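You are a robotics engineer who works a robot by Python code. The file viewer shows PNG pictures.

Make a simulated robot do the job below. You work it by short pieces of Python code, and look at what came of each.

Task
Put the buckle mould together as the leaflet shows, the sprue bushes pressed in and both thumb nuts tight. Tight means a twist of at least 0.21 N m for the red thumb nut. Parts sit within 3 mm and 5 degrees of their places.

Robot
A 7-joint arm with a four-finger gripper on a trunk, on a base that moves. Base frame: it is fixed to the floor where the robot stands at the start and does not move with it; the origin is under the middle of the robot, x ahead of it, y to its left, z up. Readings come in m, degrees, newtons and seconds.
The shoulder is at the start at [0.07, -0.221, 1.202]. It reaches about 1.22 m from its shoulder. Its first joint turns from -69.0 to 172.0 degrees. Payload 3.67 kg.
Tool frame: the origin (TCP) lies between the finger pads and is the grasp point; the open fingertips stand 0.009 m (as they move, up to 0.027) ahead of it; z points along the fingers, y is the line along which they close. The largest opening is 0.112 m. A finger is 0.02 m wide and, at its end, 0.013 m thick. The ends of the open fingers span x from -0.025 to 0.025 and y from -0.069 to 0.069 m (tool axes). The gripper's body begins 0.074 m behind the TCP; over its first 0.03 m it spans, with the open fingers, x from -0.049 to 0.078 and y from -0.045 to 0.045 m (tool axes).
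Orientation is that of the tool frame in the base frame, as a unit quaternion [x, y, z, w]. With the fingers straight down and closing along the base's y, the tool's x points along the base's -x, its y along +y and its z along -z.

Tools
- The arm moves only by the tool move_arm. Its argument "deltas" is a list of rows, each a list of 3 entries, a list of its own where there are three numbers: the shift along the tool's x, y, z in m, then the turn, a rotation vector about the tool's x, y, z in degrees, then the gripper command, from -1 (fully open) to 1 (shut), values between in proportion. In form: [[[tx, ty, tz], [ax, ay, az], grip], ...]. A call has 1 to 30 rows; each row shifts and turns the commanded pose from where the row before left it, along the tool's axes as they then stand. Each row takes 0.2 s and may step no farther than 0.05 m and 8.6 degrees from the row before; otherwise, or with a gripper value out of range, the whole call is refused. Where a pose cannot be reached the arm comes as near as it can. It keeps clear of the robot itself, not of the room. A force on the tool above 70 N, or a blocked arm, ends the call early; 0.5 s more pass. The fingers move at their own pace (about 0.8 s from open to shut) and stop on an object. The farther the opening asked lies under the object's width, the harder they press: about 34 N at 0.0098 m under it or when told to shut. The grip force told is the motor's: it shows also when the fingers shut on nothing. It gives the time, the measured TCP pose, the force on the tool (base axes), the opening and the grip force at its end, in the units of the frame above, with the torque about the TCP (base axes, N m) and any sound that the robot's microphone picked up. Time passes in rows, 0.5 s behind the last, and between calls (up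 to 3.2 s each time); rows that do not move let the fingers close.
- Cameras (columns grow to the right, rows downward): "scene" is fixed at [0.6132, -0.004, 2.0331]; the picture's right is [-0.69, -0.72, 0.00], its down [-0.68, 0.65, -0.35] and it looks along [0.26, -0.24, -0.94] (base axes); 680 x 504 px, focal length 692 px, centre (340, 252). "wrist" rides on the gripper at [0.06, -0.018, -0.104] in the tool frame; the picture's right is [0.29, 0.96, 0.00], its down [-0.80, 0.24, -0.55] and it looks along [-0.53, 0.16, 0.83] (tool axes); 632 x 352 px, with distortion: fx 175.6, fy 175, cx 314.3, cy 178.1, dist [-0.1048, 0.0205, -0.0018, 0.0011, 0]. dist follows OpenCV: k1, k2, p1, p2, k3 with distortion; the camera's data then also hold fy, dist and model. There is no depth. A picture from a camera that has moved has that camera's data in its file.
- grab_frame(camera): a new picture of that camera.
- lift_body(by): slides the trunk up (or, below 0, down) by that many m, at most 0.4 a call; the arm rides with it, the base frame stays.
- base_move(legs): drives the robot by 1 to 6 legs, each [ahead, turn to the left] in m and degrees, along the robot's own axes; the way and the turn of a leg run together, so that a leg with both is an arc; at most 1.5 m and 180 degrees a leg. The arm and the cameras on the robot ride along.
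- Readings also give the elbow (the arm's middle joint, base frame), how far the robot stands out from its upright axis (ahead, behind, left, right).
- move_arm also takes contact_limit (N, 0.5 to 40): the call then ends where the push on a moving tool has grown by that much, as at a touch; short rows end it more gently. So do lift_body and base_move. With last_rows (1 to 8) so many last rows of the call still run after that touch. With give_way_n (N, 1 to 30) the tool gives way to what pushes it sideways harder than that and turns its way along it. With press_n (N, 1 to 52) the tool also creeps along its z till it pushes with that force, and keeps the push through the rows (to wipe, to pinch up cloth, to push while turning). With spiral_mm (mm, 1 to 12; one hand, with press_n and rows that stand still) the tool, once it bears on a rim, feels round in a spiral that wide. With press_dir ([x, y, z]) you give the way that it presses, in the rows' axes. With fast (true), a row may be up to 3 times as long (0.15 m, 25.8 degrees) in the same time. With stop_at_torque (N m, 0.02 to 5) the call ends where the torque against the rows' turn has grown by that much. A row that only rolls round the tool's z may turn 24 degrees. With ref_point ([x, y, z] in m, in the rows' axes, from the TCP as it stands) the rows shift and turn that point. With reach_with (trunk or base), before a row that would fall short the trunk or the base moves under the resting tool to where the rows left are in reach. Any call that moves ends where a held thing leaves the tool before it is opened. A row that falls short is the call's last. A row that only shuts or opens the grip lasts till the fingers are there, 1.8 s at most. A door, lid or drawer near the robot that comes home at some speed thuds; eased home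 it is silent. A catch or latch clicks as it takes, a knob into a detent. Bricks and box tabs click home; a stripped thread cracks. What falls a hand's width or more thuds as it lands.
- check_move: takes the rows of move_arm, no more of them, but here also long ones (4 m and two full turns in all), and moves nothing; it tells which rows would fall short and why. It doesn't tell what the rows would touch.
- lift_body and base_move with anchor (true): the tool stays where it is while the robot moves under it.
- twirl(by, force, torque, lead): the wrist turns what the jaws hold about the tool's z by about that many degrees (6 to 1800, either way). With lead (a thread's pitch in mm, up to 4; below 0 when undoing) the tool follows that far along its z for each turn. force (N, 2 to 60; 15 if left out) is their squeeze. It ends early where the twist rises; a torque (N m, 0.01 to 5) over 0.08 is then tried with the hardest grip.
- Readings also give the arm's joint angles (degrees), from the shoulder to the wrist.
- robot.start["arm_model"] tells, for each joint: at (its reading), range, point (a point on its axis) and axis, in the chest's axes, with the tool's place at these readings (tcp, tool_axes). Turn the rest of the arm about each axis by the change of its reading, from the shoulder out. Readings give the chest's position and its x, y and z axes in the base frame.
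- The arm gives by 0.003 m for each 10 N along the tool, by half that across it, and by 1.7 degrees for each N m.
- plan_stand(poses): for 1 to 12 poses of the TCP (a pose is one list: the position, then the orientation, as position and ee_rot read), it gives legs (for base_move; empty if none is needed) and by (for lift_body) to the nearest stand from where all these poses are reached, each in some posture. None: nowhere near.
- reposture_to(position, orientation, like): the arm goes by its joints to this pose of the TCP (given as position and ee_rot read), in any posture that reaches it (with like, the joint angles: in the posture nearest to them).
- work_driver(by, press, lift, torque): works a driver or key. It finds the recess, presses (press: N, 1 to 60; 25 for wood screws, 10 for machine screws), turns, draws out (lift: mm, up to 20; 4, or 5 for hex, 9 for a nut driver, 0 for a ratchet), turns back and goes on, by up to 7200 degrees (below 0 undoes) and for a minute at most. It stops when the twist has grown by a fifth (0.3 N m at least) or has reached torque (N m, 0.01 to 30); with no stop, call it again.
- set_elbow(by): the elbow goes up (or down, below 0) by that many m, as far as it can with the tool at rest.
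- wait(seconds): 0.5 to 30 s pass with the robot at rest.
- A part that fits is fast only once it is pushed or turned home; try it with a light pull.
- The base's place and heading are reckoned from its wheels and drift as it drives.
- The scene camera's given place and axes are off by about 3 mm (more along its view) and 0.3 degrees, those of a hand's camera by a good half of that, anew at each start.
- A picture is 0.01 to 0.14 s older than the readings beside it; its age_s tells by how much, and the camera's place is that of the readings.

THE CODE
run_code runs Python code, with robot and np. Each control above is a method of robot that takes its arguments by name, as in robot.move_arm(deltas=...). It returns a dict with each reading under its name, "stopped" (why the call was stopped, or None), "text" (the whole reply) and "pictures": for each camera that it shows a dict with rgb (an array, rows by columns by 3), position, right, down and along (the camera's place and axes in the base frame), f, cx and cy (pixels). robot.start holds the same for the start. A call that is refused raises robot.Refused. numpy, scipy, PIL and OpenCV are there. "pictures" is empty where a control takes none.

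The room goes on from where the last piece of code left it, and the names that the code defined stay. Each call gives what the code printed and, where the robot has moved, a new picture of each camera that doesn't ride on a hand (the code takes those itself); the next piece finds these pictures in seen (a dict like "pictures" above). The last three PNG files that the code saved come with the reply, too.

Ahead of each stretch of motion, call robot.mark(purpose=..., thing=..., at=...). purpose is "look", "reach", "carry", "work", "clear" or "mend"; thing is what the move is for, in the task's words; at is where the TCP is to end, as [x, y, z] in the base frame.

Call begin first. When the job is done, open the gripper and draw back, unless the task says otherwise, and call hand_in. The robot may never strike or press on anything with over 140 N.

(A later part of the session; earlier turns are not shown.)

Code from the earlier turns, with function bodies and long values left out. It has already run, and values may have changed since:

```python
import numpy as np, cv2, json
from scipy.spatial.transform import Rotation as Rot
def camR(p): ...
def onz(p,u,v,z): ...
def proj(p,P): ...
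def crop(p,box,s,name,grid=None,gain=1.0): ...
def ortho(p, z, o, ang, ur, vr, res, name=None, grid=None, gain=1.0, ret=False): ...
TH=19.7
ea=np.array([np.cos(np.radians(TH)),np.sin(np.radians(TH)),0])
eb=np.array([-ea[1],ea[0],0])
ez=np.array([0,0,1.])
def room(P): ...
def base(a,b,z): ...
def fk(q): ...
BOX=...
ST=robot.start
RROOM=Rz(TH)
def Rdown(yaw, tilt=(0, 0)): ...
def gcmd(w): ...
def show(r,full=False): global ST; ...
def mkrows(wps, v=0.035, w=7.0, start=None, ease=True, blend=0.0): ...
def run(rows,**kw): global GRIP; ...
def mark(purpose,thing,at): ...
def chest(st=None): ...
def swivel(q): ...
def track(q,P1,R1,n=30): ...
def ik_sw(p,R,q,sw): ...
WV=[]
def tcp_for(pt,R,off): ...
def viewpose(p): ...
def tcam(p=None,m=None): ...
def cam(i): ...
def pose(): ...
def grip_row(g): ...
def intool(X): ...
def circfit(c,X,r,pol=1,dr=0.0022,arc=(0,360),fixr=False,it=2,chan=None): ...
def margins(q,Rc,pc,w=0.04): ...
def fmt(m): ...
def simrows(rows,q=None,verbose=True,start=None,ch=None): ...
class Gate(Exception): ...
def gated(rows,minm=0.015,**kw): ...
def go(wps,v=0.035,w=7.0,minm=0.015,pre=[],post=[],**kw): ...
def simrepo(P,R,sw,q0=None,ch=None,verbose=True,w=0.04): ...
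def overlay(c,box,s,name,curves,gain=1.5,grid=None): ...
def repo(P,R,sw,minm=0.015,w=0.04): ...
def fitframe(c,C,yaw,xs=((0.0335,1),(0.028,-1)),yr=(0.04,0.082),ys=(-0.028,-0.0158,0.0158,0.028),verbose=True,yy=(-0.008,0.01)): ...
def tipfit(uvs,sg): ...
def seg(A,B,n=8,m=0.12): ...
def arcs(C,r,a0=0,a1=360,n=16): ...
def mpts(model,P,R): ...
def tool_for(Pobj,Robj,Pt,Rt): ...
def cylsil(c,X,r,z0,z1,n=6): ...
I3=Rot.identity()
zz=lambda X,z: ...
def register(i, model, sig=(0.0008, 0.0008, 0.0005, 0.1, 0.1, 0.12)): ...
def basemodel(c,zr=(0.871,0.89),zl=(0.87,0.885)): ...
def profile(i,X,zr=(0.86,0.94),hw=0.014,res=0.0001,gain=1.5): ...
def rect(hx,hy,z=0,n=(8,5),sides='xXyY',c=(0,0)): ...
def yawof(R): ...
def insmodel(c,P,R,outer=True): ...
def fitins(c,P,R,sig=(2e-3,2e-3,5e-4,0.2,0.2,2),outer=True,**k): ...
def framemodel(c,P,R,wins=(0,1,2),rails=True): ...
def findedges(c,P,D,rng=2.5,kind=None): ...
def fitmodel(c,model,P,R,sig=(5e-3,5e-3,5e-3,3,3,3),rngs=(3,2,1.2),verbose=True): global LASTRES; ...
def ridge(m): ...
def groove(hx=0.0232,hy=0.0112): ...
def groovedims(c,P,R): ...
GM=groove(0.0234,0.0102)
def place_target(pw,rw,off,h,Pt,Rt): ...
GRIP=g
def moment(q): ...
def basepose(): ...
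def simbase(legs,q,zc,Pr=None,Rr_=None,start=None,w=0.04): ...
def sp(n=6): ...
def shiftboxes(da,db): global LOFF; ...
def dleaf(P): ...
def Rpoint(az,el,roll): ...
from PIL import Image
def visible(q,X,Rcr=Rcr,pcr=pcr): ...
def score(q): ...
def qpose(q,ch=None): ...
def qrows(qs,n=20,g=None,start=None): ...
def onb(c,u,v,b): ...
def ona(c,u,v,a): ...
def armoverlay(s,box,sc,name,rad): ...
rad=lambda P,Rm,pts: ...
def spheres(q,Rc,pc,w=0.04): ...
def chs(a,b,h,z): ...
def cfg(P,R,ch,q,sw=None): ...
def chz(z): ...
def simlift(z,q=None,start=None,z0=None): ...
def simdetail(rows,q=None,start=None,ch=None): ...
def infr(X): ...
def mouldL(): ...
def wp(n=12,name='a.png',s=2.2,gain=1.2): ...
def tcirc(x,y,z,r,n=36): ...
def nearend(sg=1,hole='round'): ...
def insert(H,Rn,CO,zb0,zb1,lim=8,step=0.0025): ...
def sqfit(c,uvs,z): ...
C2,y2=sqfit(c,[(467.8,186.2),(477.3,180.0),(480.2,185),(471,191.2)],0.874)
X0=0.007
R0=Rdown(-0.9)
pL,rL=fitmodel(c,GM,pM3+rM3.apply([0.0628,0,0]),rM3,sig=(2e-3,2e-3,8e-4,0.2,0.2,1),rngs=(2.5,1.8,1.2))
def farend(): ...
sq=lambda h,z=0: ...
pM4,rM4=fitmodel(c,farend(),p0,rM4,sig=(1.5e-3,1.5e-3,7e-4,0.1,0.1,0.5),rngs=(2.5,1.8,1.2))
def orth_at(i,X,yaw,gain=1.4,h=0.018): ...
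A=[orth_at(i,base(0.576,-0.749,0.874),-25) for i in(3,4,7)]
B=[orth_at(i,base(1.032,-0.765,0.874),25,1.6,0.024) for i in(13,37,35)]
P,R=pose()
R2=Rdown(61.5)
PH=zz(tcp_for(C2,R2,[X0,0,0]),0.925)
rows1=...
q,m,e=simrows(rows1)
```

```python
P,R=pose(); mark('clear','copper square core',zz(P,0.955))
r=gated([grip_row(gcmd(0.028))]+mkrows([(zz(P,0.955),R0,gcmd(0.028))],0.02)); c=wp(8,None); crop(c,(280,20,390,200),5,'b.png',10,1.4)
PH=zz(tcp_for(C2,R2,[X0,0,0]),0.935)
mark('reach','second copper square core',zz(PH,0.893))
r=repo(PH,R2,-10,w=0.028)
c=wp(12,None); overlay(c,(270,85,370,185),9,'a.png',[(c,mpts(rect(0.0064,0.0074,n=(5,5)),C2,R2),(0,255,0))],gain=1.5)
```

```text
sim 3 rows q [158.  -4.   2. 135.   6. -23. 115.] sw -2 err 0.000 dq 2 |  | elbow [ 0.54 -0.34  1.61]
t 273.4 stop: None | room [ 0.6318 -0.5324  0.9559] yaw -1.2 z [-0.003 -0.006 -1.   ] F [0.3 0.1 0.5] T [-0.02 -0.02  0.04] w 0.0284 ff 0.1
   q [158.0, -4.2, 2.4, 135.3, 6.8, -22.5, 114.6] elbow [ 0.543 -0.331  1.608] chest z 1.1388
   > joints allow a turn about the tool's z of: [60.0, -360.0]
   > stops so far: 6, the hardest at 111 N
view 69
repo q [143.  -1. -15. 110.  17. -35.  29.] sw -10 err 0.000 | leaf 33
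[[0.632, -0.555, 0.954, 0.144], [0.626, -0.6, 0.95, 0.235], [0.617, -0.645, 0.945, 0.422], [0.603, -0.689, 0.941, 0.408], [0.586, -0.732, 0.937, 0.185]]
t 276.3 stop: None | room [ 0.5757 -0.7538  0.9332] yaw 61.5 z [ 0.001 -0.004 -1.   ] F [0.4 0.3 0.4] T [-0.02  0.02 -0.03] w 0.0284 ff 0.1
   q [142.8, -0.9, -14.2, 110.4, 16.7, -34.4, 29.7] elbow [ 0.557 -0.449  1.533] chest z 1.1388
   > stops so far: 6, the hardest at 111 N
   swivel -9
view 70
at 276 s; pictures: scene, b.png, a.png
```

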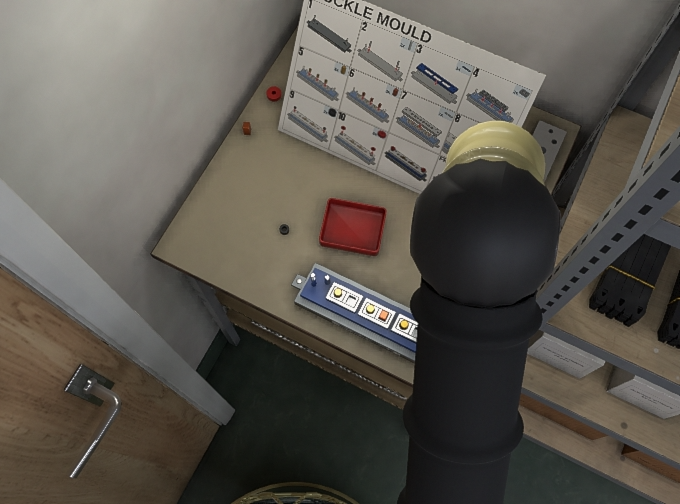

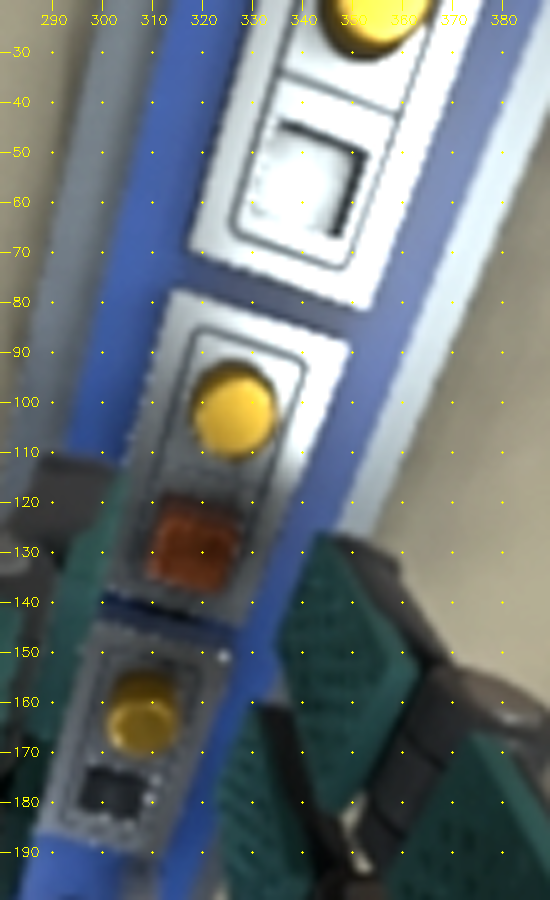

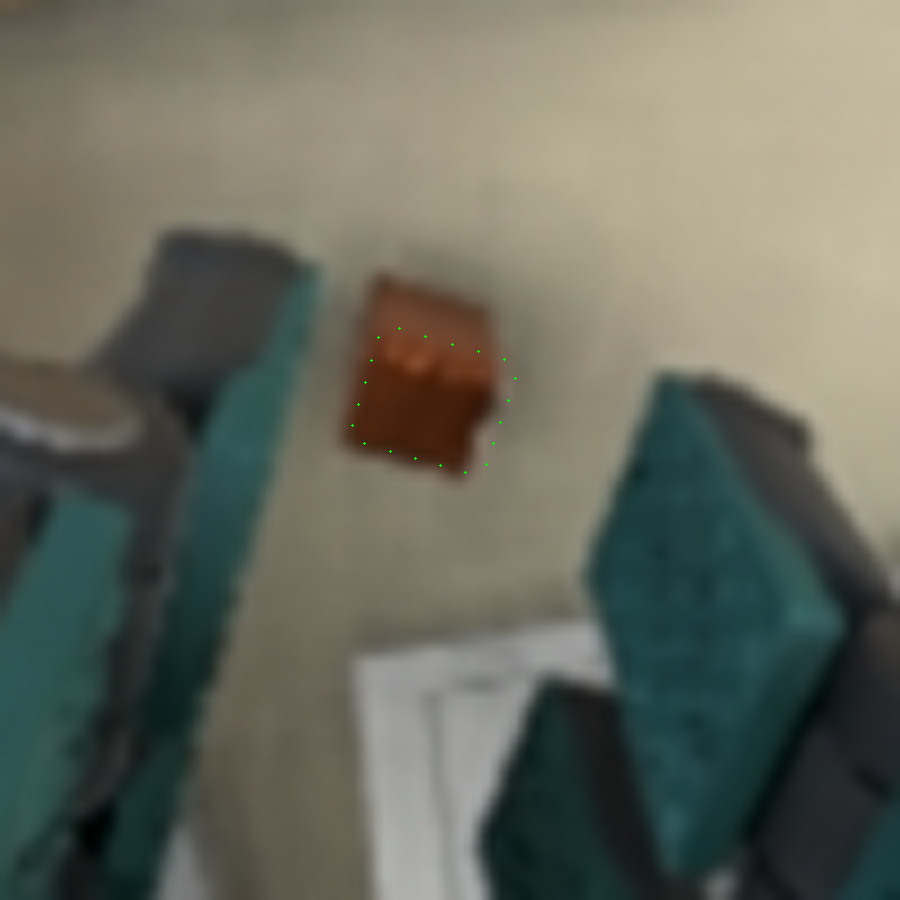

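```python
SQ=rect(0.0062,0.0071,n=(6,6),sides='xyY')+[(a+[0,0,0.026],d) for a,d in rect(0.0063,0.0071,n=(6,6),sides='X')]
c=cam(70); C2,r2=fitmodel(c,SQ,C2+R2.apply([0,-0.001,0]),R2,sig=(1.5e-3,1.5e-3,3e-4,0.1,0.1,3),rngs=(2,1.5,1.2)); print(room(C2),yawof(r2),LASTRES.round(1))
crop(c,(0,0,632,352),2.2,'b.png',20,1.3)
R2=Rdown(yawof(r2)); Pg=zz(tcp_for(C2,R2,[X0,0,0]),0.8932)
mark('reach','second copper square core',Pg)
r=go([(zz(Pg,0.912),R2,None),(Pg,R2,None)],0.012,5,minm=0.01,contact_limit=8)
assert not r['stopped']
r=run([grip_row(gcmd(0.018)),grip_row(gcmd(0.009)),grip_row(gcmd(0.009))])
c=wp(12,None); P,R=pose(); tc=tcam(WV[-1]); print(intool(C2))
def rc(z=0,hx=0.0064,hy=0.0074): return rect(hx,hy,z=z,n=(7,7))
ct=intool(C2)*[1,0,1]
overlay(tc,(297,115,342,160),20,'a.png',[(tc,mpts(rc(),ct,I3),(255,255,0)),(tc,mpts(rc(0.026),ct,I3),(0,255,0))],gain=2.2)
```

```text
fit d mm [-1.25 -0.22  0.03] deg [ 0.   -0.01  0.52] n 24 / 24 med px 0.19
[ 0.578  -0.7479  0.874 ] 60.97853510602327 [-0.2 -0.  -0.1  0.  -0.2 -0.2  0.2  0.2  0.5  0.2 -0.2  0.1 -0.1 -0.1
  0.1  0.   0.4  0.3  0.1 -0.2  0.1 -0.2 -0.1 -0.3]
sim 5 rows q [139.   0. -14. 110.  17. -31.  30.] sw -9 err 0.000 dq 1 | leaf 12 | elbow [ 0.56 -0.48  1.51]
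t 278.3 stop: None | room [ 0.5745 -0.7528  0.895 ] yaw 61.1 z [-0.003  0.003 -1.   ] F [-0.4  1.1 -0.3] T [0.03 0.01 0.01] w 0.0284 ff 0.0
   q [139.2, 0.0, -13.6, 110.1, 17.1, -31.3, 29.6] elbow [ 0.562 -0.477  1.508] chest z 1.1388
   > joints allow a turn about the tool's z of: [100.0, -270.0]
   > stops so far: 6, the hardest at 111 N
t 279.4 stop: None | room [ 0.5744 -0.7524  0.8947] yaw 61.1 z [-0.002  0.006 -1.   ] F [-0.1  0.5  0. ] T [-0.02 -0.02  0.  ] w 0.015 ff 20.1
   q [139.2, 0.1, -13.6, 110.1, 17.1, -31.2, 29.6] elbow [ 0.562 -0.477  1.508] chest z 1.1388
   > mean force: [0.24, 0.06, 0.09]
   > joints allow a turn about the tool's z of: [100.0, -270.0]
   > stops so far: 6, the hardest at 111 N
view 71
[0.0054 0.0007 0.0204]
at 279 s; pictures: scene, b.png, a.png
```

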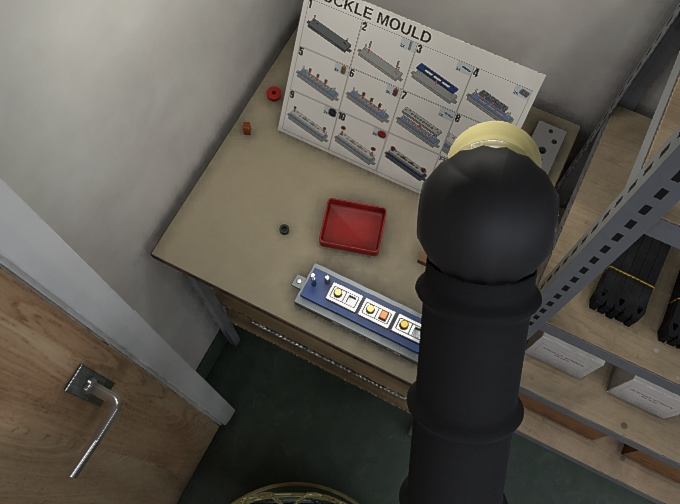

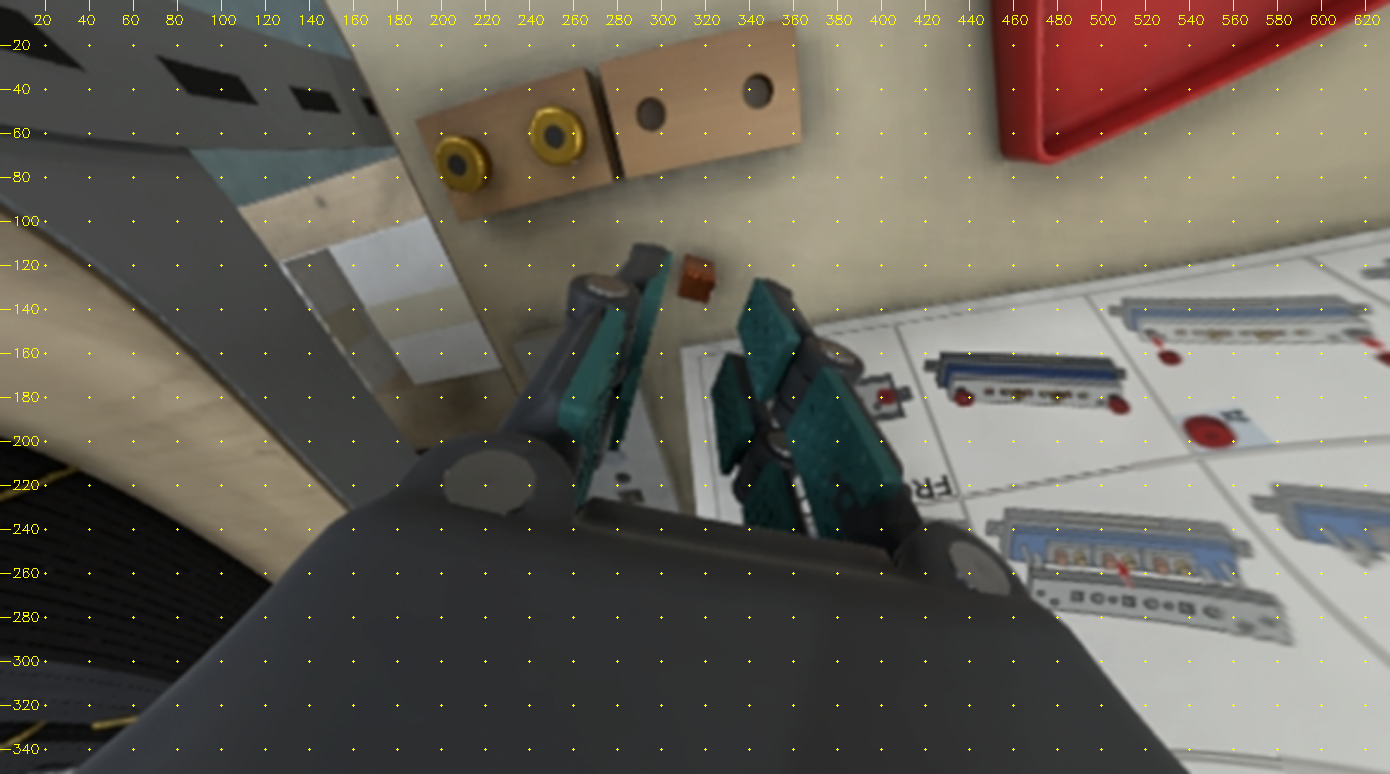

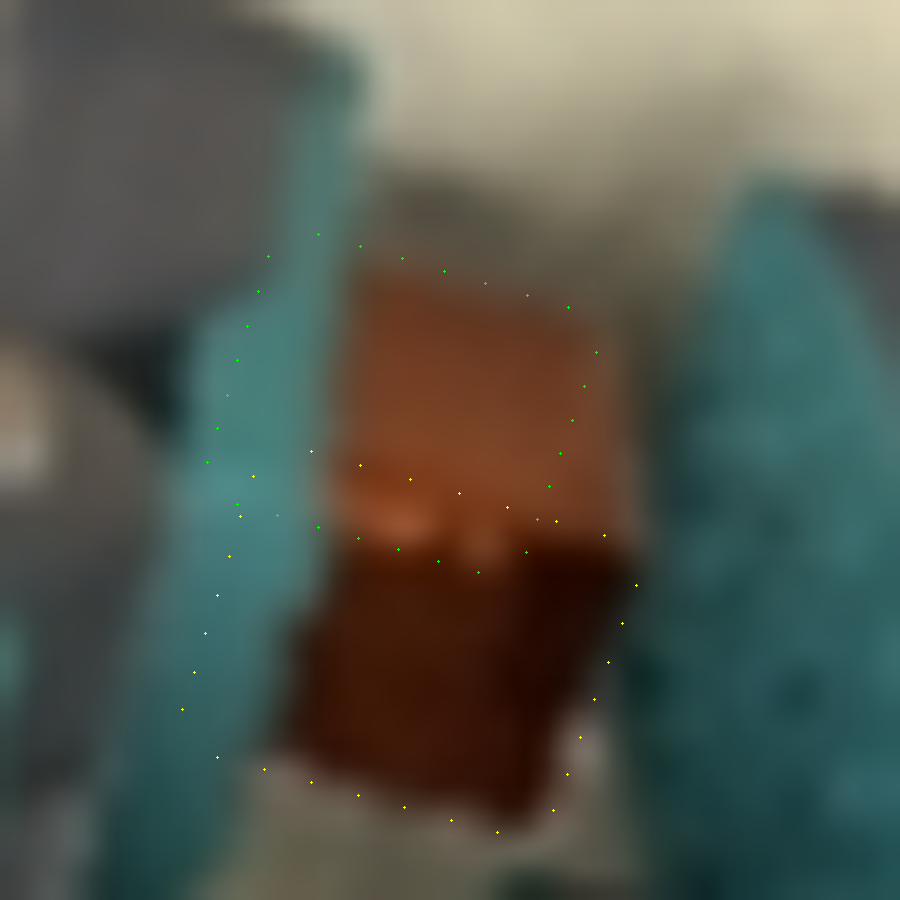

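```python
CO=np.array([0.0051,-0.0004,0.0462]); CT=np.array([0.0051,-0.0004,0.0202]); R0=Rdown(-1.0)
HS=pL+rL.apply([-0.0125,0,0])+0.0008*ea; PH=zz(tcp_for(HS,R0,[CO[0],0,0]),0.951)
mark('carry','second copper square core',zz(PH,0.92)); P,R=pose()
r=go([(zz(P,0.95)+0.015*eb+0.008*ea,None,None)],0.025,minm=0.01)
r=repo(PH,R0,0,w=0.015)
c=wp(12,None); P,R=pose()
pL,rL=fitmodel(c,farend(),pL,rL,sig=(2e-3,2e-3,7e-4,0.1,0.1,0.5),rngs=(3.5,2,1.2)); print(LASTRES.round(1))
H=pL+rL.apply([-0.0126,0,0]); print('hole',room(H),yawof(rL),'core',room(P+R.apply(CO)),yawof(R), 'tool',intool(H))
overlay(c,(290,75,360,165),10,'a.png',[(c,mpts(GM,pL,rL),(255,0,0)),(c,mpts(rc(0,0.007,0.0078),H,rL),(0,255,255)),(c,mpts(rc(),P+R.apply(CT),R),(255,255,0)),(c,mpts(rc(),P+R.apply(CO),R),(0,255,0))],gain=1.8)
```

```text
sim 4 rows q [145.  -2. -14. 112.  17. -36.  31.] sw -10 err 0.000 dq 2 | leaf 25 | elbow [ 0.56 -0.43  1.54]
t 280.6 stop: None | room [ 0.5837 -0.7389  0.9492] yaw 61.1 z [-0.002  0.006 -1.   ] F [0.9 0.1 1. ] T [ 0.03  0.01 -0.01] w 0.015 ff 19.3
   q [144.8, -2.2, -13.9, 111.8, 16.9, -35.5, 30.7] elbow [ 0.563 -0.434  1.543] chest z 1.1387
   > joints allow a turn about the tool's z of: [60.0, -270.0]
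   > stops so far: 6, the hardest at 111 N
repo q [155.  -4.   9. 130.   0. -24. 127.] sw -0 err 0.000 | 
[[0.598, -0.72, 0.949, 0.426], [0.627, -0.681, 0.948, 0.718], [0.651, -0.641, 0.948, 0.765], [0.673, -0.599, 0.949, 0.592], [0.69, -0.557, 0.95, 0.235]]
t 283.6 stop: None | room [ 0.6964 -0.5337  0.9512] yaw -0.8 z [ 0.006  0.001 -1.   ] F [ 0.3  0.2 -1.4] T [0.02 0.03 0.  ] w 0.015 ff 19.6
   q [155.5, -5.6, 8.6, 130.5, 4.3, -24.4, 122.9] elbow [ 0.568 -0.342  1.597] chest z 1.139
   > stops so far: 6, the hardest at 111 N
   swivel -1
view 72
fit d mm [-0.24 -1.07  0.23] deg [ 0. -0.  0.] n 21 / 21 med px 0.02
[-0.  -0.  -0.  -0.  -0.  -0.   0.1 -0.1  0.  -0.  -0.2 -0.1 -0.  -0.1
 -0.2  0.1  0.1  0.   0.   0.2  0.3]
hole [ 0.7012 -0.5343  0.8908] -0.9737876680532023 core [ 0.7022 -0.5333  0.9045] -0.7752377962620295 tool [0.004  0.0006 0.0599]
at 284 s; pictures: scene, a.png
```

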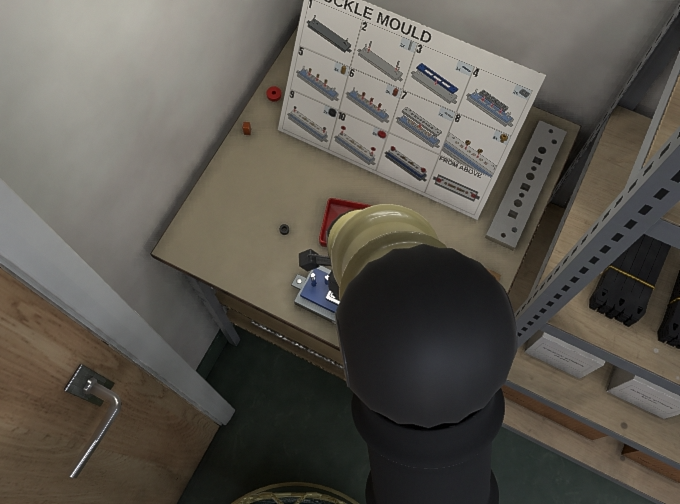

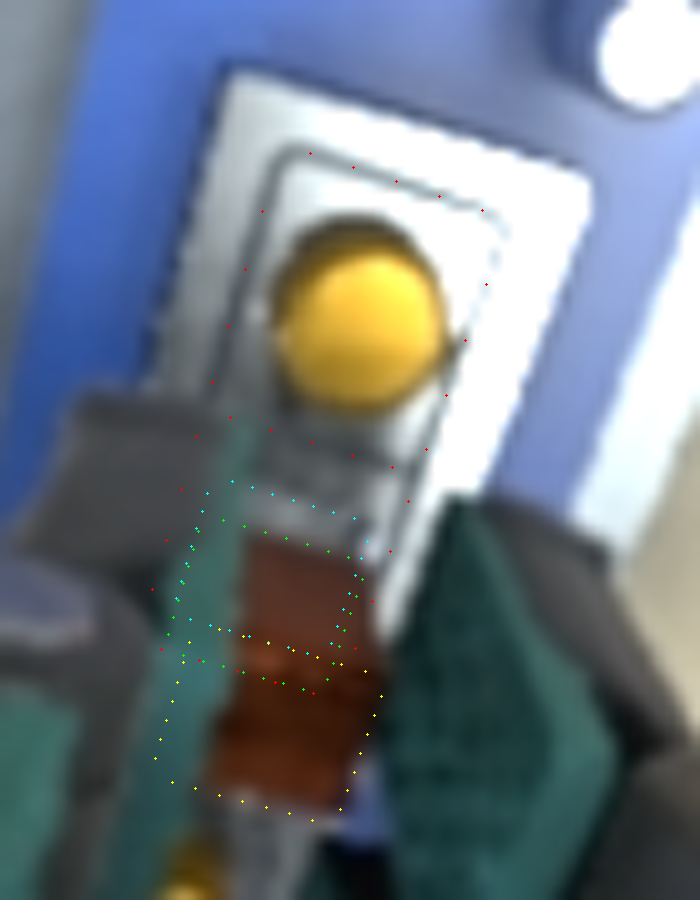

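```python
mark('carry','second copper square core',tcp_for(zz(H,0.875),R0,CO))
r=insert(H,Rdown(-0.97),CO,0.8955,0.874,step=0.002)
c=wp(10,None); crop(c,(270,85,370,185),9,'a.png',10,1.8)
```

```text
shift [-0.8 -0.9 -9. ]
sim 15 rows q [152.  -6.   8. 131.   4. -21. 123.] sw -2 err 0.000 dq 1 |  | elbow [ 0.59 -0.36  1.58]
t 286.2 stop: stopped in row 10: the force on the tool changed by as much as was asked; the commanded pose now lies on the row's line, as far along as the tool got | room [ 0.6959 -0.5364  0.9355] yaw -1.2 z [-0.004 -0.001 -1.   ] F [-0.4 -0.6  1.1] T [-0.03  0.01 -0.04] w 0.015 ff 19.6
   q [153.7, -6.4, 8.2, 130.5, 4.8, -22.7, 122.9] elbow [ 0.579 -0.352  1.585] chest z 1.1389
   > joints allow a turn about the tool's z of: [40.0, -360.0]
   > stops so far: 6, the hardest at 111 N
   > stopped in row 10: the force on the tool changed by as much as was asked; the commanded pose now lies on the row's line, as far along as the tool got
bottom at [ 0.7008 -0.5361  0.8893]
view 73
at 286 s; pictures: scene, a.png
```

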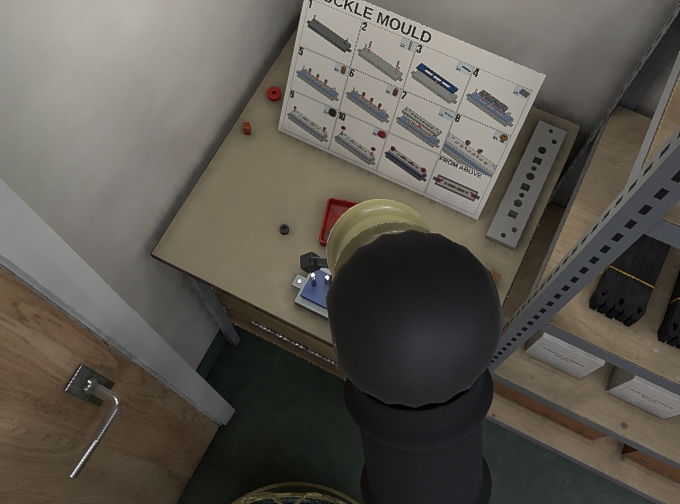

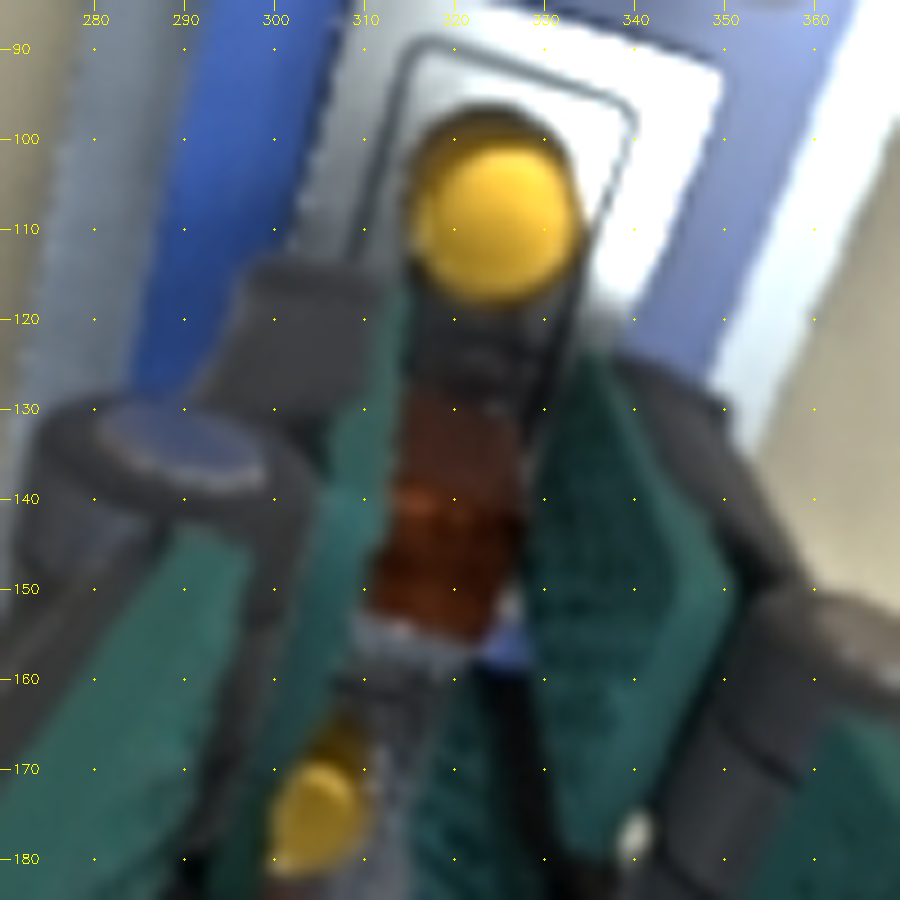

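```python
def fitins(i,p,r,uvg=None):
    c=cam(i)
    if uvg: p=p+r.apply([r.inv().apply(onz(c,*uvg,0.890)-p)[0]-0.0234,0,0])
    p,r=fitmodel(c,farend(),p,r,sig=(2e-3,2e-3,7e-4,0.1,0.1,0.5),rngs=(3,2,1.2)); print(LASTRES.round(1)); return p,r
def toolof(i,X):
    P,R=viewpose(WV[i]); return R.inv().apply(X-P)
p_,r_=fitins(68,pM4,rM4,(331.5,95)); print('first core in: hole in tool',toolof(68,p_+r_.apply([-0.0126,0,0])))
pL,rL=fitins(73,pL,rL,(328,92.5)); H=pL+rL.apply([-0.0126,0,0]); P,R=pose(); print('now',intool(H),yawof(rL)-yawof(R))
c=cam(73); overlay(c,(297,112,342,160),19,'a.png',[(c,mpts(GM,pL,rL),(255,0,0)),(c,mpts(rc(0,0.007,0.0078),H,rL),(0,255,255)),(c,mpts(rc(),P+R.apply(CT),R),(255,255,0)),(c,mpts(rc(),P+R.apply(CO),R),(0,255,0))],gain=2.8)
```

```text
fit d mm [ 0.11 -0.33  0.24] deg [ 0.   -0.   -0.12] n 20 / 21 med px 0.05
[-0.1 -0.1  0.   0.   0.1  0.   0.  -0.1 -0.1 -0.1  0.   0.  -0.   nan
 -0.8  0.   0.   0.   0.1  0.1  0.3]
first core in: hole in tool [ 0.0063 -0.0004  0.0286]
fit d mm [0.14 0.16 0.12] deg [ 0.   -0.   -0.02] n 21 / 21 med px 0.03
[-0.  -0.  -0.  -0.  -0.   0.1  0.1 -0.  -0.   0.1 -0.1 -0.7 -0.  -0.
 -0.   0.1  0.1 -0.  -0.   0.1  0.1]
now [ 0.0054 -0.0015  0.0452] 0.29854244070221436
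at 286 s; pictures: a.png
```

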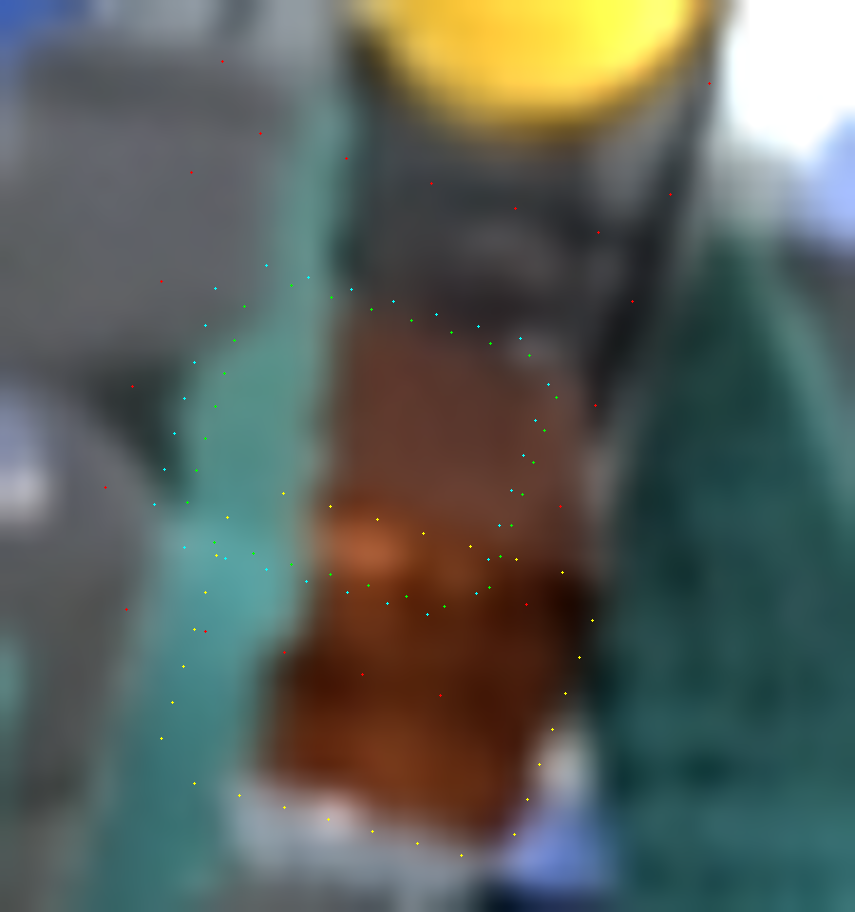

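```python
def nudge(d,down,lim=8,lift=0.0008):
    P,R=pose(); dz=R.inv().apply(-ez)
    rows=[[[float(x) for x in np.array([d[0],d[1],0])-lift*dz],[0,0,0],GRIP],grip_row(GRIP)]+[[[float(x) for x in dz*0.001],[0,0,0],GRIP]]*3
    n=int(np.ceil((down-0.003+lift)/0.0025)); rows+=[[[float(x) for x in dz*(down-0.003+lift)/n],[0,0,0],GRIP]]*n
    r=gated(rows,minm=0.004,contact_limit=lim); P,R=pose(); print('bottom at',room(P+R.apply(CO)).round(4)); return r
r=nudge([0.0002,-0.0011],0.0155)
c=wp(10,None); crop(c,(270,85,370,185),9,'a.png',10,1.8)
```

```text
sim 11 rows q [152.  -7.   8. 131.   5. -21. 123.] sw -2 err 0.000 dq 0 |  | elbow [ 0.59 -0.36  1.58]
t 288.8 stop: None | room [ 0.696  -0.5352  0.9188] yaw -1.2 z [-0.004  0.001 -1.   ] F [-0.5  0.5  1.7] T [ 0.03 -0.05  0.02] w 0.015 ff 18.8
   q [151.9, -6.6, 8.1, 130.7, 5.2, -20.8, 122.6] elbow [ 0.588 -0.362  1.576] chest z 1.139
   > joints allow a turn about the tool's z of: [40.0, -360.0]
   > stops so far: 6, the hardest at 111 N
bottom at [ 0.7009 -0.5349  0.8726]
view 74
at 289 s; pictures: scene, a.png
```

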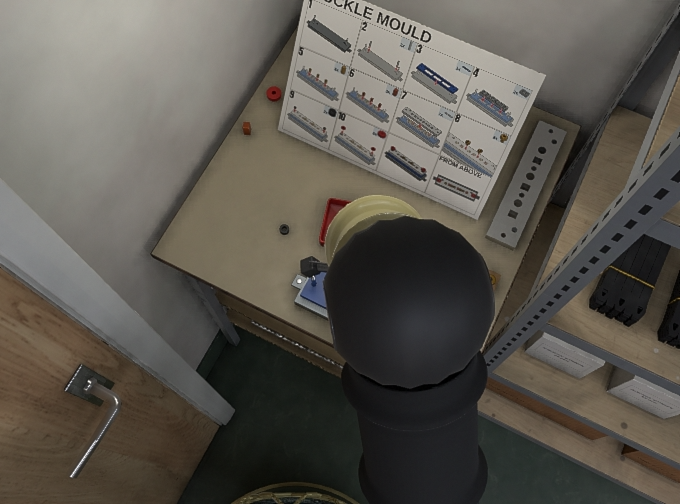

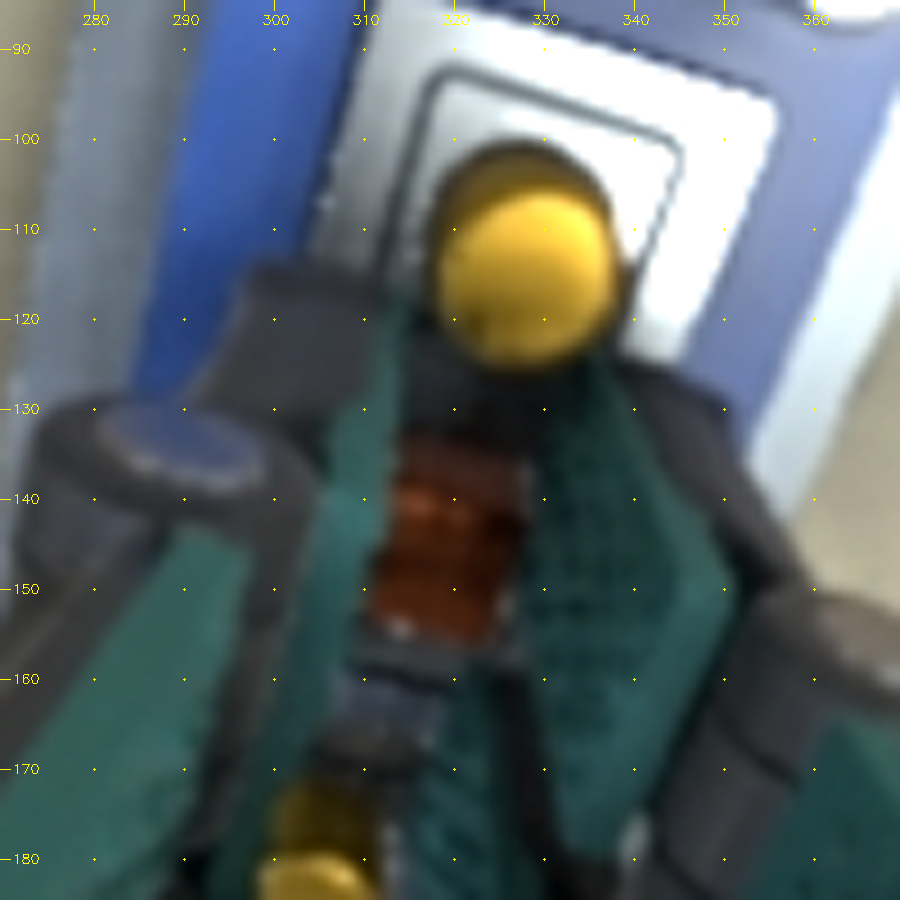

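```python
def Rly(yaw,lean): return Rdown(yaw)*Rot.from_rotvec([0,np.radians(-lean),0])
BOX['wallL']=(1.085,2,-2,2,0,3)
C3=base(1.035,-0.761,0.874); P,R=pose()
q1,_,_=simrows(mkrows([(zz(P,0.96),R0,gcmd(0.026))],0.02))
for lean in(20,25):
    R3=Rly(201,lean); Pg=tcp_for(C3,R3,[0.011,0,0.018]); PH=Pg+0.035*ez-0.01*ea
    qf,_,_=simrepo(PH,R3,0,q0=q1,w=0.026)
    q2,_,_=simrows(mkrows([(Pg,R3,gcmd(0.026))],0.012,start=(PH,R3)),qf,start=(PH,R3))
    R4=Rly(179,lean); P4=tcp_for(base(0.577,-0.532,0.903),R4,[0.011,0,0.018])
    q3,_,_=simrows(mkrows([(PH+0.02*ez-0.03*ea,R3,gcmd(0.015)),(P4+0.05*ez+0.05*ea-0.03*eb,R4,None),(P4+0.022*ez,R4,None),(P4,R4,None)],0.035,start=(Pg,R3)),q2,start=(Pg,R3))
```

```text
sim 4 rows q [157.  -6.   8. 131.   5. -26. 122.] sw -2 err 0.000 dq 2 |  | elbow [ 0.57 -0.33  1.6 ]
repo q [121. -23. -35.  83.  79. -65. 172.] sw -41 err 0.382 | leaf -27
[[0.695, -0.57, 0.95, 2.411], [0.699, -0.641, 0.933, 5.902], [0.714, -0.715, 0.924, 9.01], [0.744, -0.788, 0.924, 13.943], [0.794, -0.852, 0.933, 21.291]]
sim 5 rows q [118. -23. -35.  81.  79. -64. 172.] sw -41 err 0.385 dq 1 | leaf -34 | elbow [ 0.77 -0.46  1.34]
sim 18 rows q [144. -23. -28. 142.  88. -54. 172.] sw -34 err 0.379 dq 5 | rack 37 leaf -23 | elbow [ 0.71 -0.34  1.51]
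repo q [122. -23. -33.  82.  80. -66. 172.] sw -39 err 0.368 | leaf -24
[[0.698, -0.569, 0.951, 2.433], [0.709, -0.64, 0.935, 6.337], [0.732, -0.713, 0.927, 10.383], [0.77, -0.783, 0.927, 16.335], [0.827, -0.844, 0.937, 24.509]]
sim 5 rows q [119. -23. -33.  80.  80. -64. 172.] sw -39 err 0.369 dq 1 | leaf -28 | elbow [ 0.77 -0.46  1.35]
sim 18 rows q [143. -23. -30. 142.  90. -58. 172.] sw -34 err 0.364 dq 5 | rack 29 leaf -24 | elbow [ 0.72 -0.35  1.51]
at 289 s; pictures: none, as the robot has not moved
```

```python
def simrepo(P,R,sw,q0=None,ch=None,verbose=True,w=0.04,seed=None):
    q0=np.array(ST['joint angles']) if q0 is None else q0; Rc,pc=ch or chest(); Rcr=RROOM.T@Rc; pcr=room(pc)
    qs=q0.copy()
    if seed is not None: qs[6]=seed
    q=track(qs,Rc.T@(P-pc),Rc.T@R.as_matrix(),12); qf,e=ik_sw(Rc.T@(P-pc),Rc.T@R.as_matrix(),q,sw); M={}; path=[]
    for s in np.linspace(0,1,21):
        q=q0+s*(qf-q0); Pq,Rq,_,_=fk(q); path.append(np.r_[Rcr@Pq+pcr,np.degrees(np.arccos(min(1,-(Rcr@Rq)[2,2])))])
        if s>0:
            for k,v in margins(q,Rcr,pcr,w).items(): M[k]=min(M.get(k,9),v)
    if verbose: print('repo q',qf.round(),'sw %.0f err %.3f |'%(swivel(qf),e),fmt(M)); print(np.array(path)[2:-1:4].round(3).tolist())
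    return qf,min(M.values()),e
def repo(P,R,sw,minm=0.015,w=0.04,seed=None):
    qf,m,e=simrepo(P,R,sw,w=w,seed=seed)
    if m<minm or e>0.002: raise Gate('clearance %.3f err %.3f'%(m,e))
    r=show(robot.reposture_to(position=[float(x) for x in P],orientation=[float(x) for x in R.as_quat()],like=[float(x) for x in qf]))
    print('   swivel %.0f'%swivel(np.array(ST['joint angles'])))
    if r['stopped']: raise Gate(r['stopped'])
    return r
for lean in(20,25):
    R3=Rly(201,lean); Pg=tcp_for(C3,R3,[0.011,0,0.018]); PH=Pg+0.04*ez-0.015*ea
    qf,_,_=simrepo(PH,R3,0,q0=q1,w=0.026,seed=-70)
    q2,_,_=simrows(mkrows([(Pg,R3,gcmd(0.026))],0.012,start=(PH,R3)),qf,start=(PH,R3))
    R4=Rly(179,lean); P4=tcp_for(base(0.577,-0.532,0.903),R4,[0.011,0,0.018])
    q3,_,_=simrows(mkrows([(PH+0.02*ez-0.03*ea,R3,gcmd(0.015)),(P4+0.05*ez+0.05*ea-0.03*eb,R4,None),(P4+0.022*ez,R4,None),(P4,R4,None)],0.035,start=(Pg,R3)),q2,start=(Pg,R3))
```

```text
repo q [127. -12.   8.  74.  26. -48. -88.] sw -0 err 0.000 | wallL 25 leaf 27
[[0.729, -0.566, 0.958, 1.272], [0.795, -0.623, 0.952, 4.329], [0.861, -0.673, 0.946, 8.05], [0.927, -0.714, 0.941, 12.4], [0.992, -0.747, 0.936, 17.332]]
sim 5 rows q [123. -12.   8.  72.  26. -46. -88.] sw 0 err 0.000 dq 1 | wallL 10 leaf 7 | elbow [ 0.71 -0.49  1.38]
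sim 18 rows q [ 157.   19.   -5.  142.   28.   -9. -104.] sw 15 err 0.000 dq 6 | rack 39 wallL 23 leaf 14 | elbow [ 0.35 -0.42  1.58]
repo q [127. -10.   8.  76.  33. -47. -94.] sw -0 err 0.000 | wallL 26 leaf 21
[[0.729, -0.565, 0.957, 1.634], [0.794, -0.621, 0.951, 5.526], [0.86, -0.67, 0.945, 10.211], [0.926, -0.712, 0.939, 15.633], [0.991, -0.746, 0.936, 21.724]]
sim 5 rows q [123. -11.   8.  73.  34. -45. -95.] sw 0 err 0.000 dq 1 | wallL 11 leaf 1 | elbow [ 0.7  -0.5   1.38]
sim 18 rows q [ 157.   24.   -6.  142.   36.   -8. -115.] sw 20 err 0.000 dq 6 | rack 32 wallL 24 leaf 8 | elbow [ 0.31 -0.43  1.56]
at 289 s; pictures: none, as the robot has not moved
```

```python
P,R=pose(); mark('clear','second copper square core',zz(P,0.96))
r=gated([grip_row(gcmd(0.025))]+mkrows([(zz(P,0.962),R0,gcmd(0.025))],0.02)); c=wp(8,None); crop(c,(280,40,390,230),5,'b.png',10,1.4)
R3=Rly(201,18); Pg=tcp_for(C3,R3,[0.011,0,0.018]); PH=Pg+0.04*ez-0.015*ea
mark('reach','third copper square core',Pg)
r=repo(PH,R3,0,w=0.026,seed=-70)
c=wp(12,'c.png'); overlay(c,(270,85,370,185),9,'a.png',[(c,mpts(rc(),C3,Rdown(201)),(0,255,0))],gain=1.5)
```

```text
sim 5 rows q [157.  -6.   8. 131.   5. -26. 122.] sw -2 err 0.000 dq 2 |  | elbow [ 0.57 -0.33  1.6 ]
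t 290.5 stop: None | room [ 0.6973 -0.5343  0.9619] yaw -1.2 z [-0.004  0.001 -1.   ] F [-0.1 -0.5 -0.7] T [-0.01  0.01 -0.02] w 0.0252 ff 0.1
   q [156.9, -6.5, 8.3, 130.3, 5.7, -26.0, 122.1] elbow [ 0.571 -0.328  1.6  ] chest z 1.1389
   > joints allow a turn about the tool's z of: [40.0, -360.0]
   > stops so far: 6, the hardest at 111 N
view 75
repo q [127. -12.   9.  74.  23. -48. -85.] sw -0 err 0.000 | wallL 25 leaf 29
[[0.731, -0.567, 0.96, 1.035], [0.797, -0.624, 0.955, 3.842], [0.864, -0.673, 0.948, 7.225], [0.929, -0.714, 0.942, 11.158], [0.994, -0.746, 0.937, 15.602]]
t 296.3 stop: None | room [ 1.0245 -0.7579  0.934 ] yaw -159.2 z [ 0.285  0.109 -0.952] F [0.1 0.1 0.1] T [0.   0.03 0.01] w 0.0252 ff 0.1
   q [126.3, -11.4, 9.7, 73.6, 21.3, -47.8, -84.0] elbow [ 0.695 -0.485  1.41 ] chest z 1.1394
   > stops so far: 6, the hardest at 111 N
   swivel 1
view 76
at 296 s; pictures: scene, b.png, c.png, a.png
```

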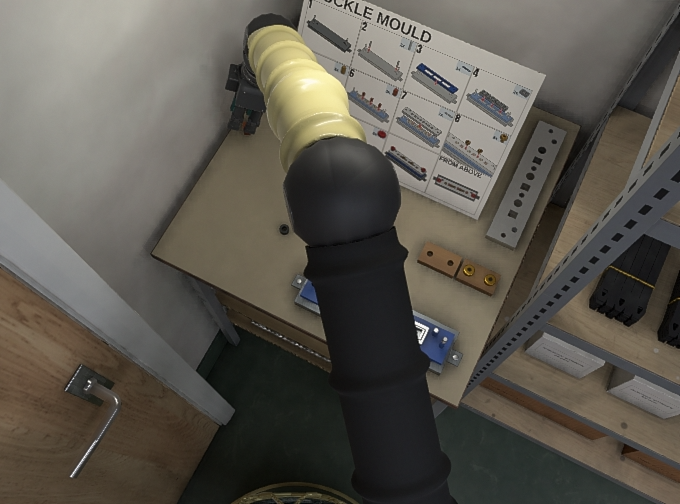

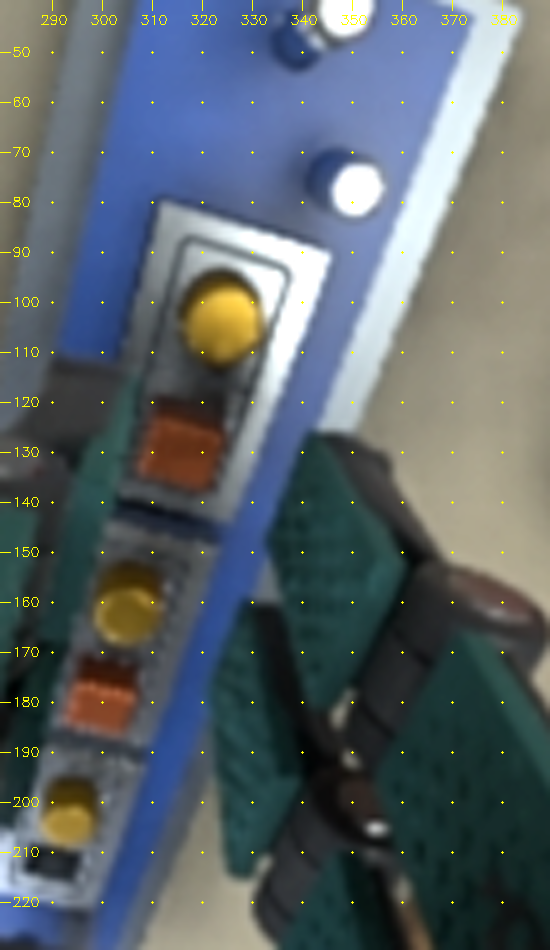

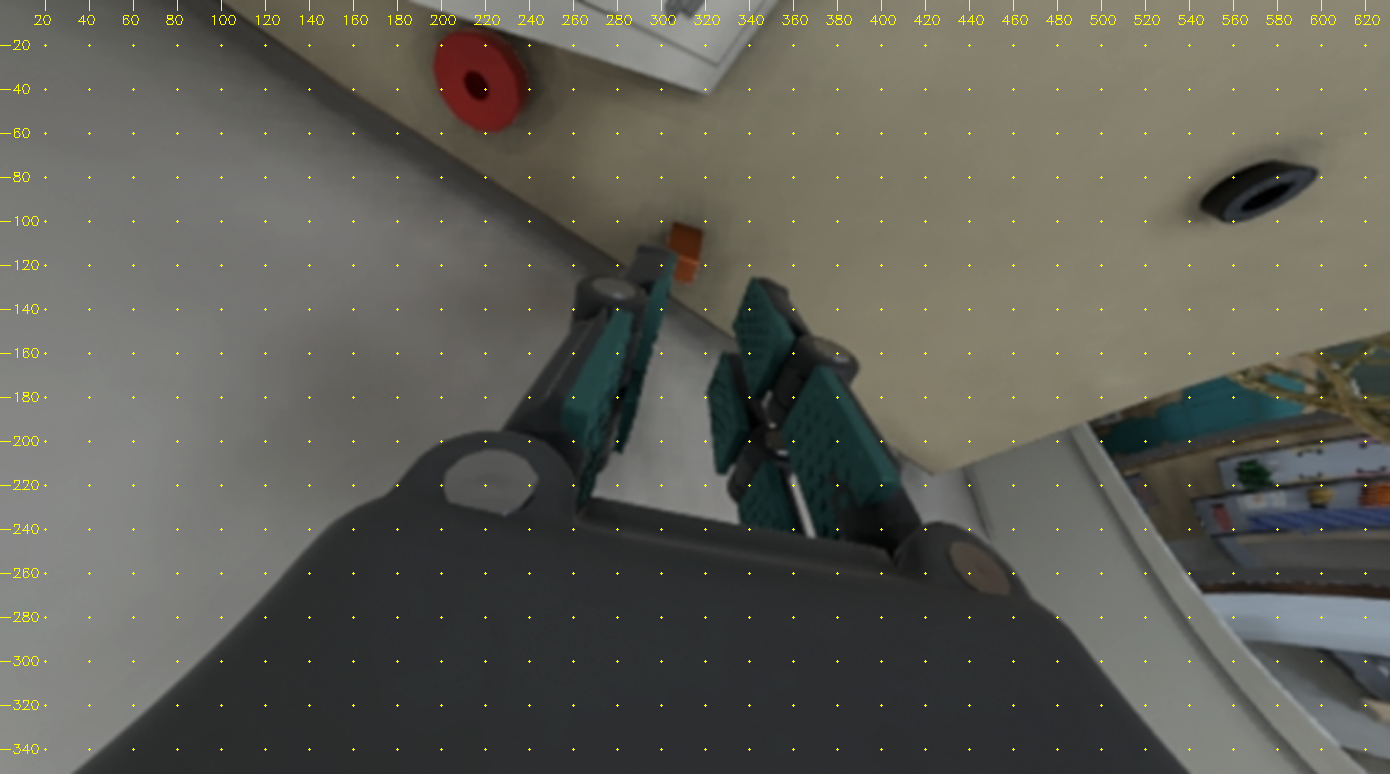

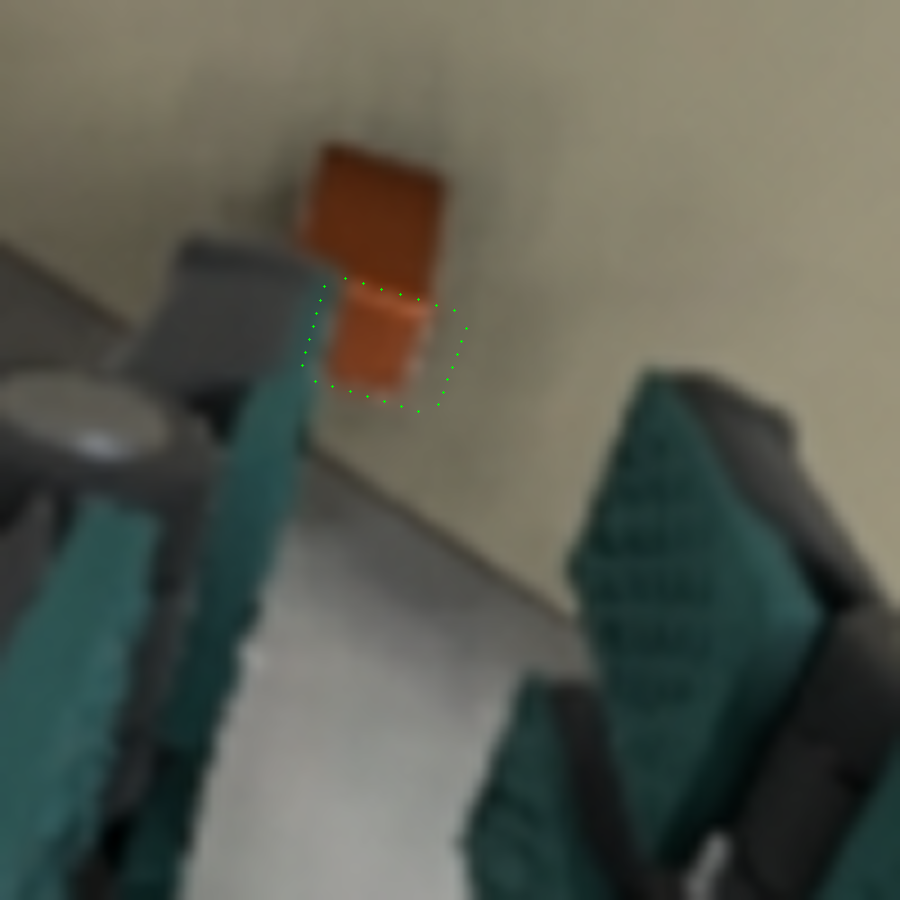

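```python
c=cam(76); Rk=Rdown(201)
print([Rk.inv().apply(onz(c,*uv,0.848)-C3).round(4) for uv in[(305.3,100.2),(319.0,104.0)]])
def m3(hx,hy): return seg([-hx,-0.003,0],[-hx,hy,0],5)+seg([-hx,hy,0],[hx,hy,0],5)+seg([hx,-hy,0.026],[hx,hy,0.026],7)+seg([hx,hy,0.002],[hx,hy,0.026],7)+seg([hx,-hy,0.013],[hx,-hy,0.026],5)
C3f,r3=fitmodel(c,m3(0.0063,0.0073),C3+Rk.apply([0.0003,-0.0035,0]),Rk,sig=(1.5e-3,1.5e-3,3e-4,0.1,0.1,3),rngs=(2,1.5,1.2)); print(room(C3f),yawof(r3),LASTRES.round(1))
NUTF,rn,e=circfit(c,onz(c,217.5,37,0.862),0.015,pol=-1,chan=(1,-1,0)); print('nut',room(NUTF),rn)
print('table edge',room(onz(c,271,112,0.848)),room(onz(c,332,153,0.848)),'leaflet corner',room(onz(c,322,42.5,0.85)))
overlay(c,(290,92,335,137),20,'a.png',[(c,mpts(m3(0.0063,0.0073),C3f,r3),(0,255,0))],gain=1.8)
```

```text
[array([ 0.006 , -0.0112,  0.026 ]), array([0.0064, 0.0028, 0.026 ])]
fit d mm [-0.2  -0.79  0.08] deg [-0.01 -0.01  0.88] n 28 / 29 med px 0.24
[ 1.0364 -0.765   0.8739] -159.88342377437976 [ nan  0.7  0.7  1.   1.1 -0.   0.2  0.3  0.3 -0.8 -0.3 -0.  -0.1  0.
 -0.1  0.  -0.1  0.2  0.1 -0.1 -0.   0.1  0.1  0.3 -0.6 -0.5 -0.7 -0.7
 -0.7]
nut [ 1.0269 -0.8589  0.862 ] 0.014879511873277426
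table edge [ 1.0672 -0.795   0.848 ] [ 1.0695 -0.7076  0.848 ] leaflet corner [ 0.9844 -0.7914  0.85  ]
at 296 s; pictures: a.png
```

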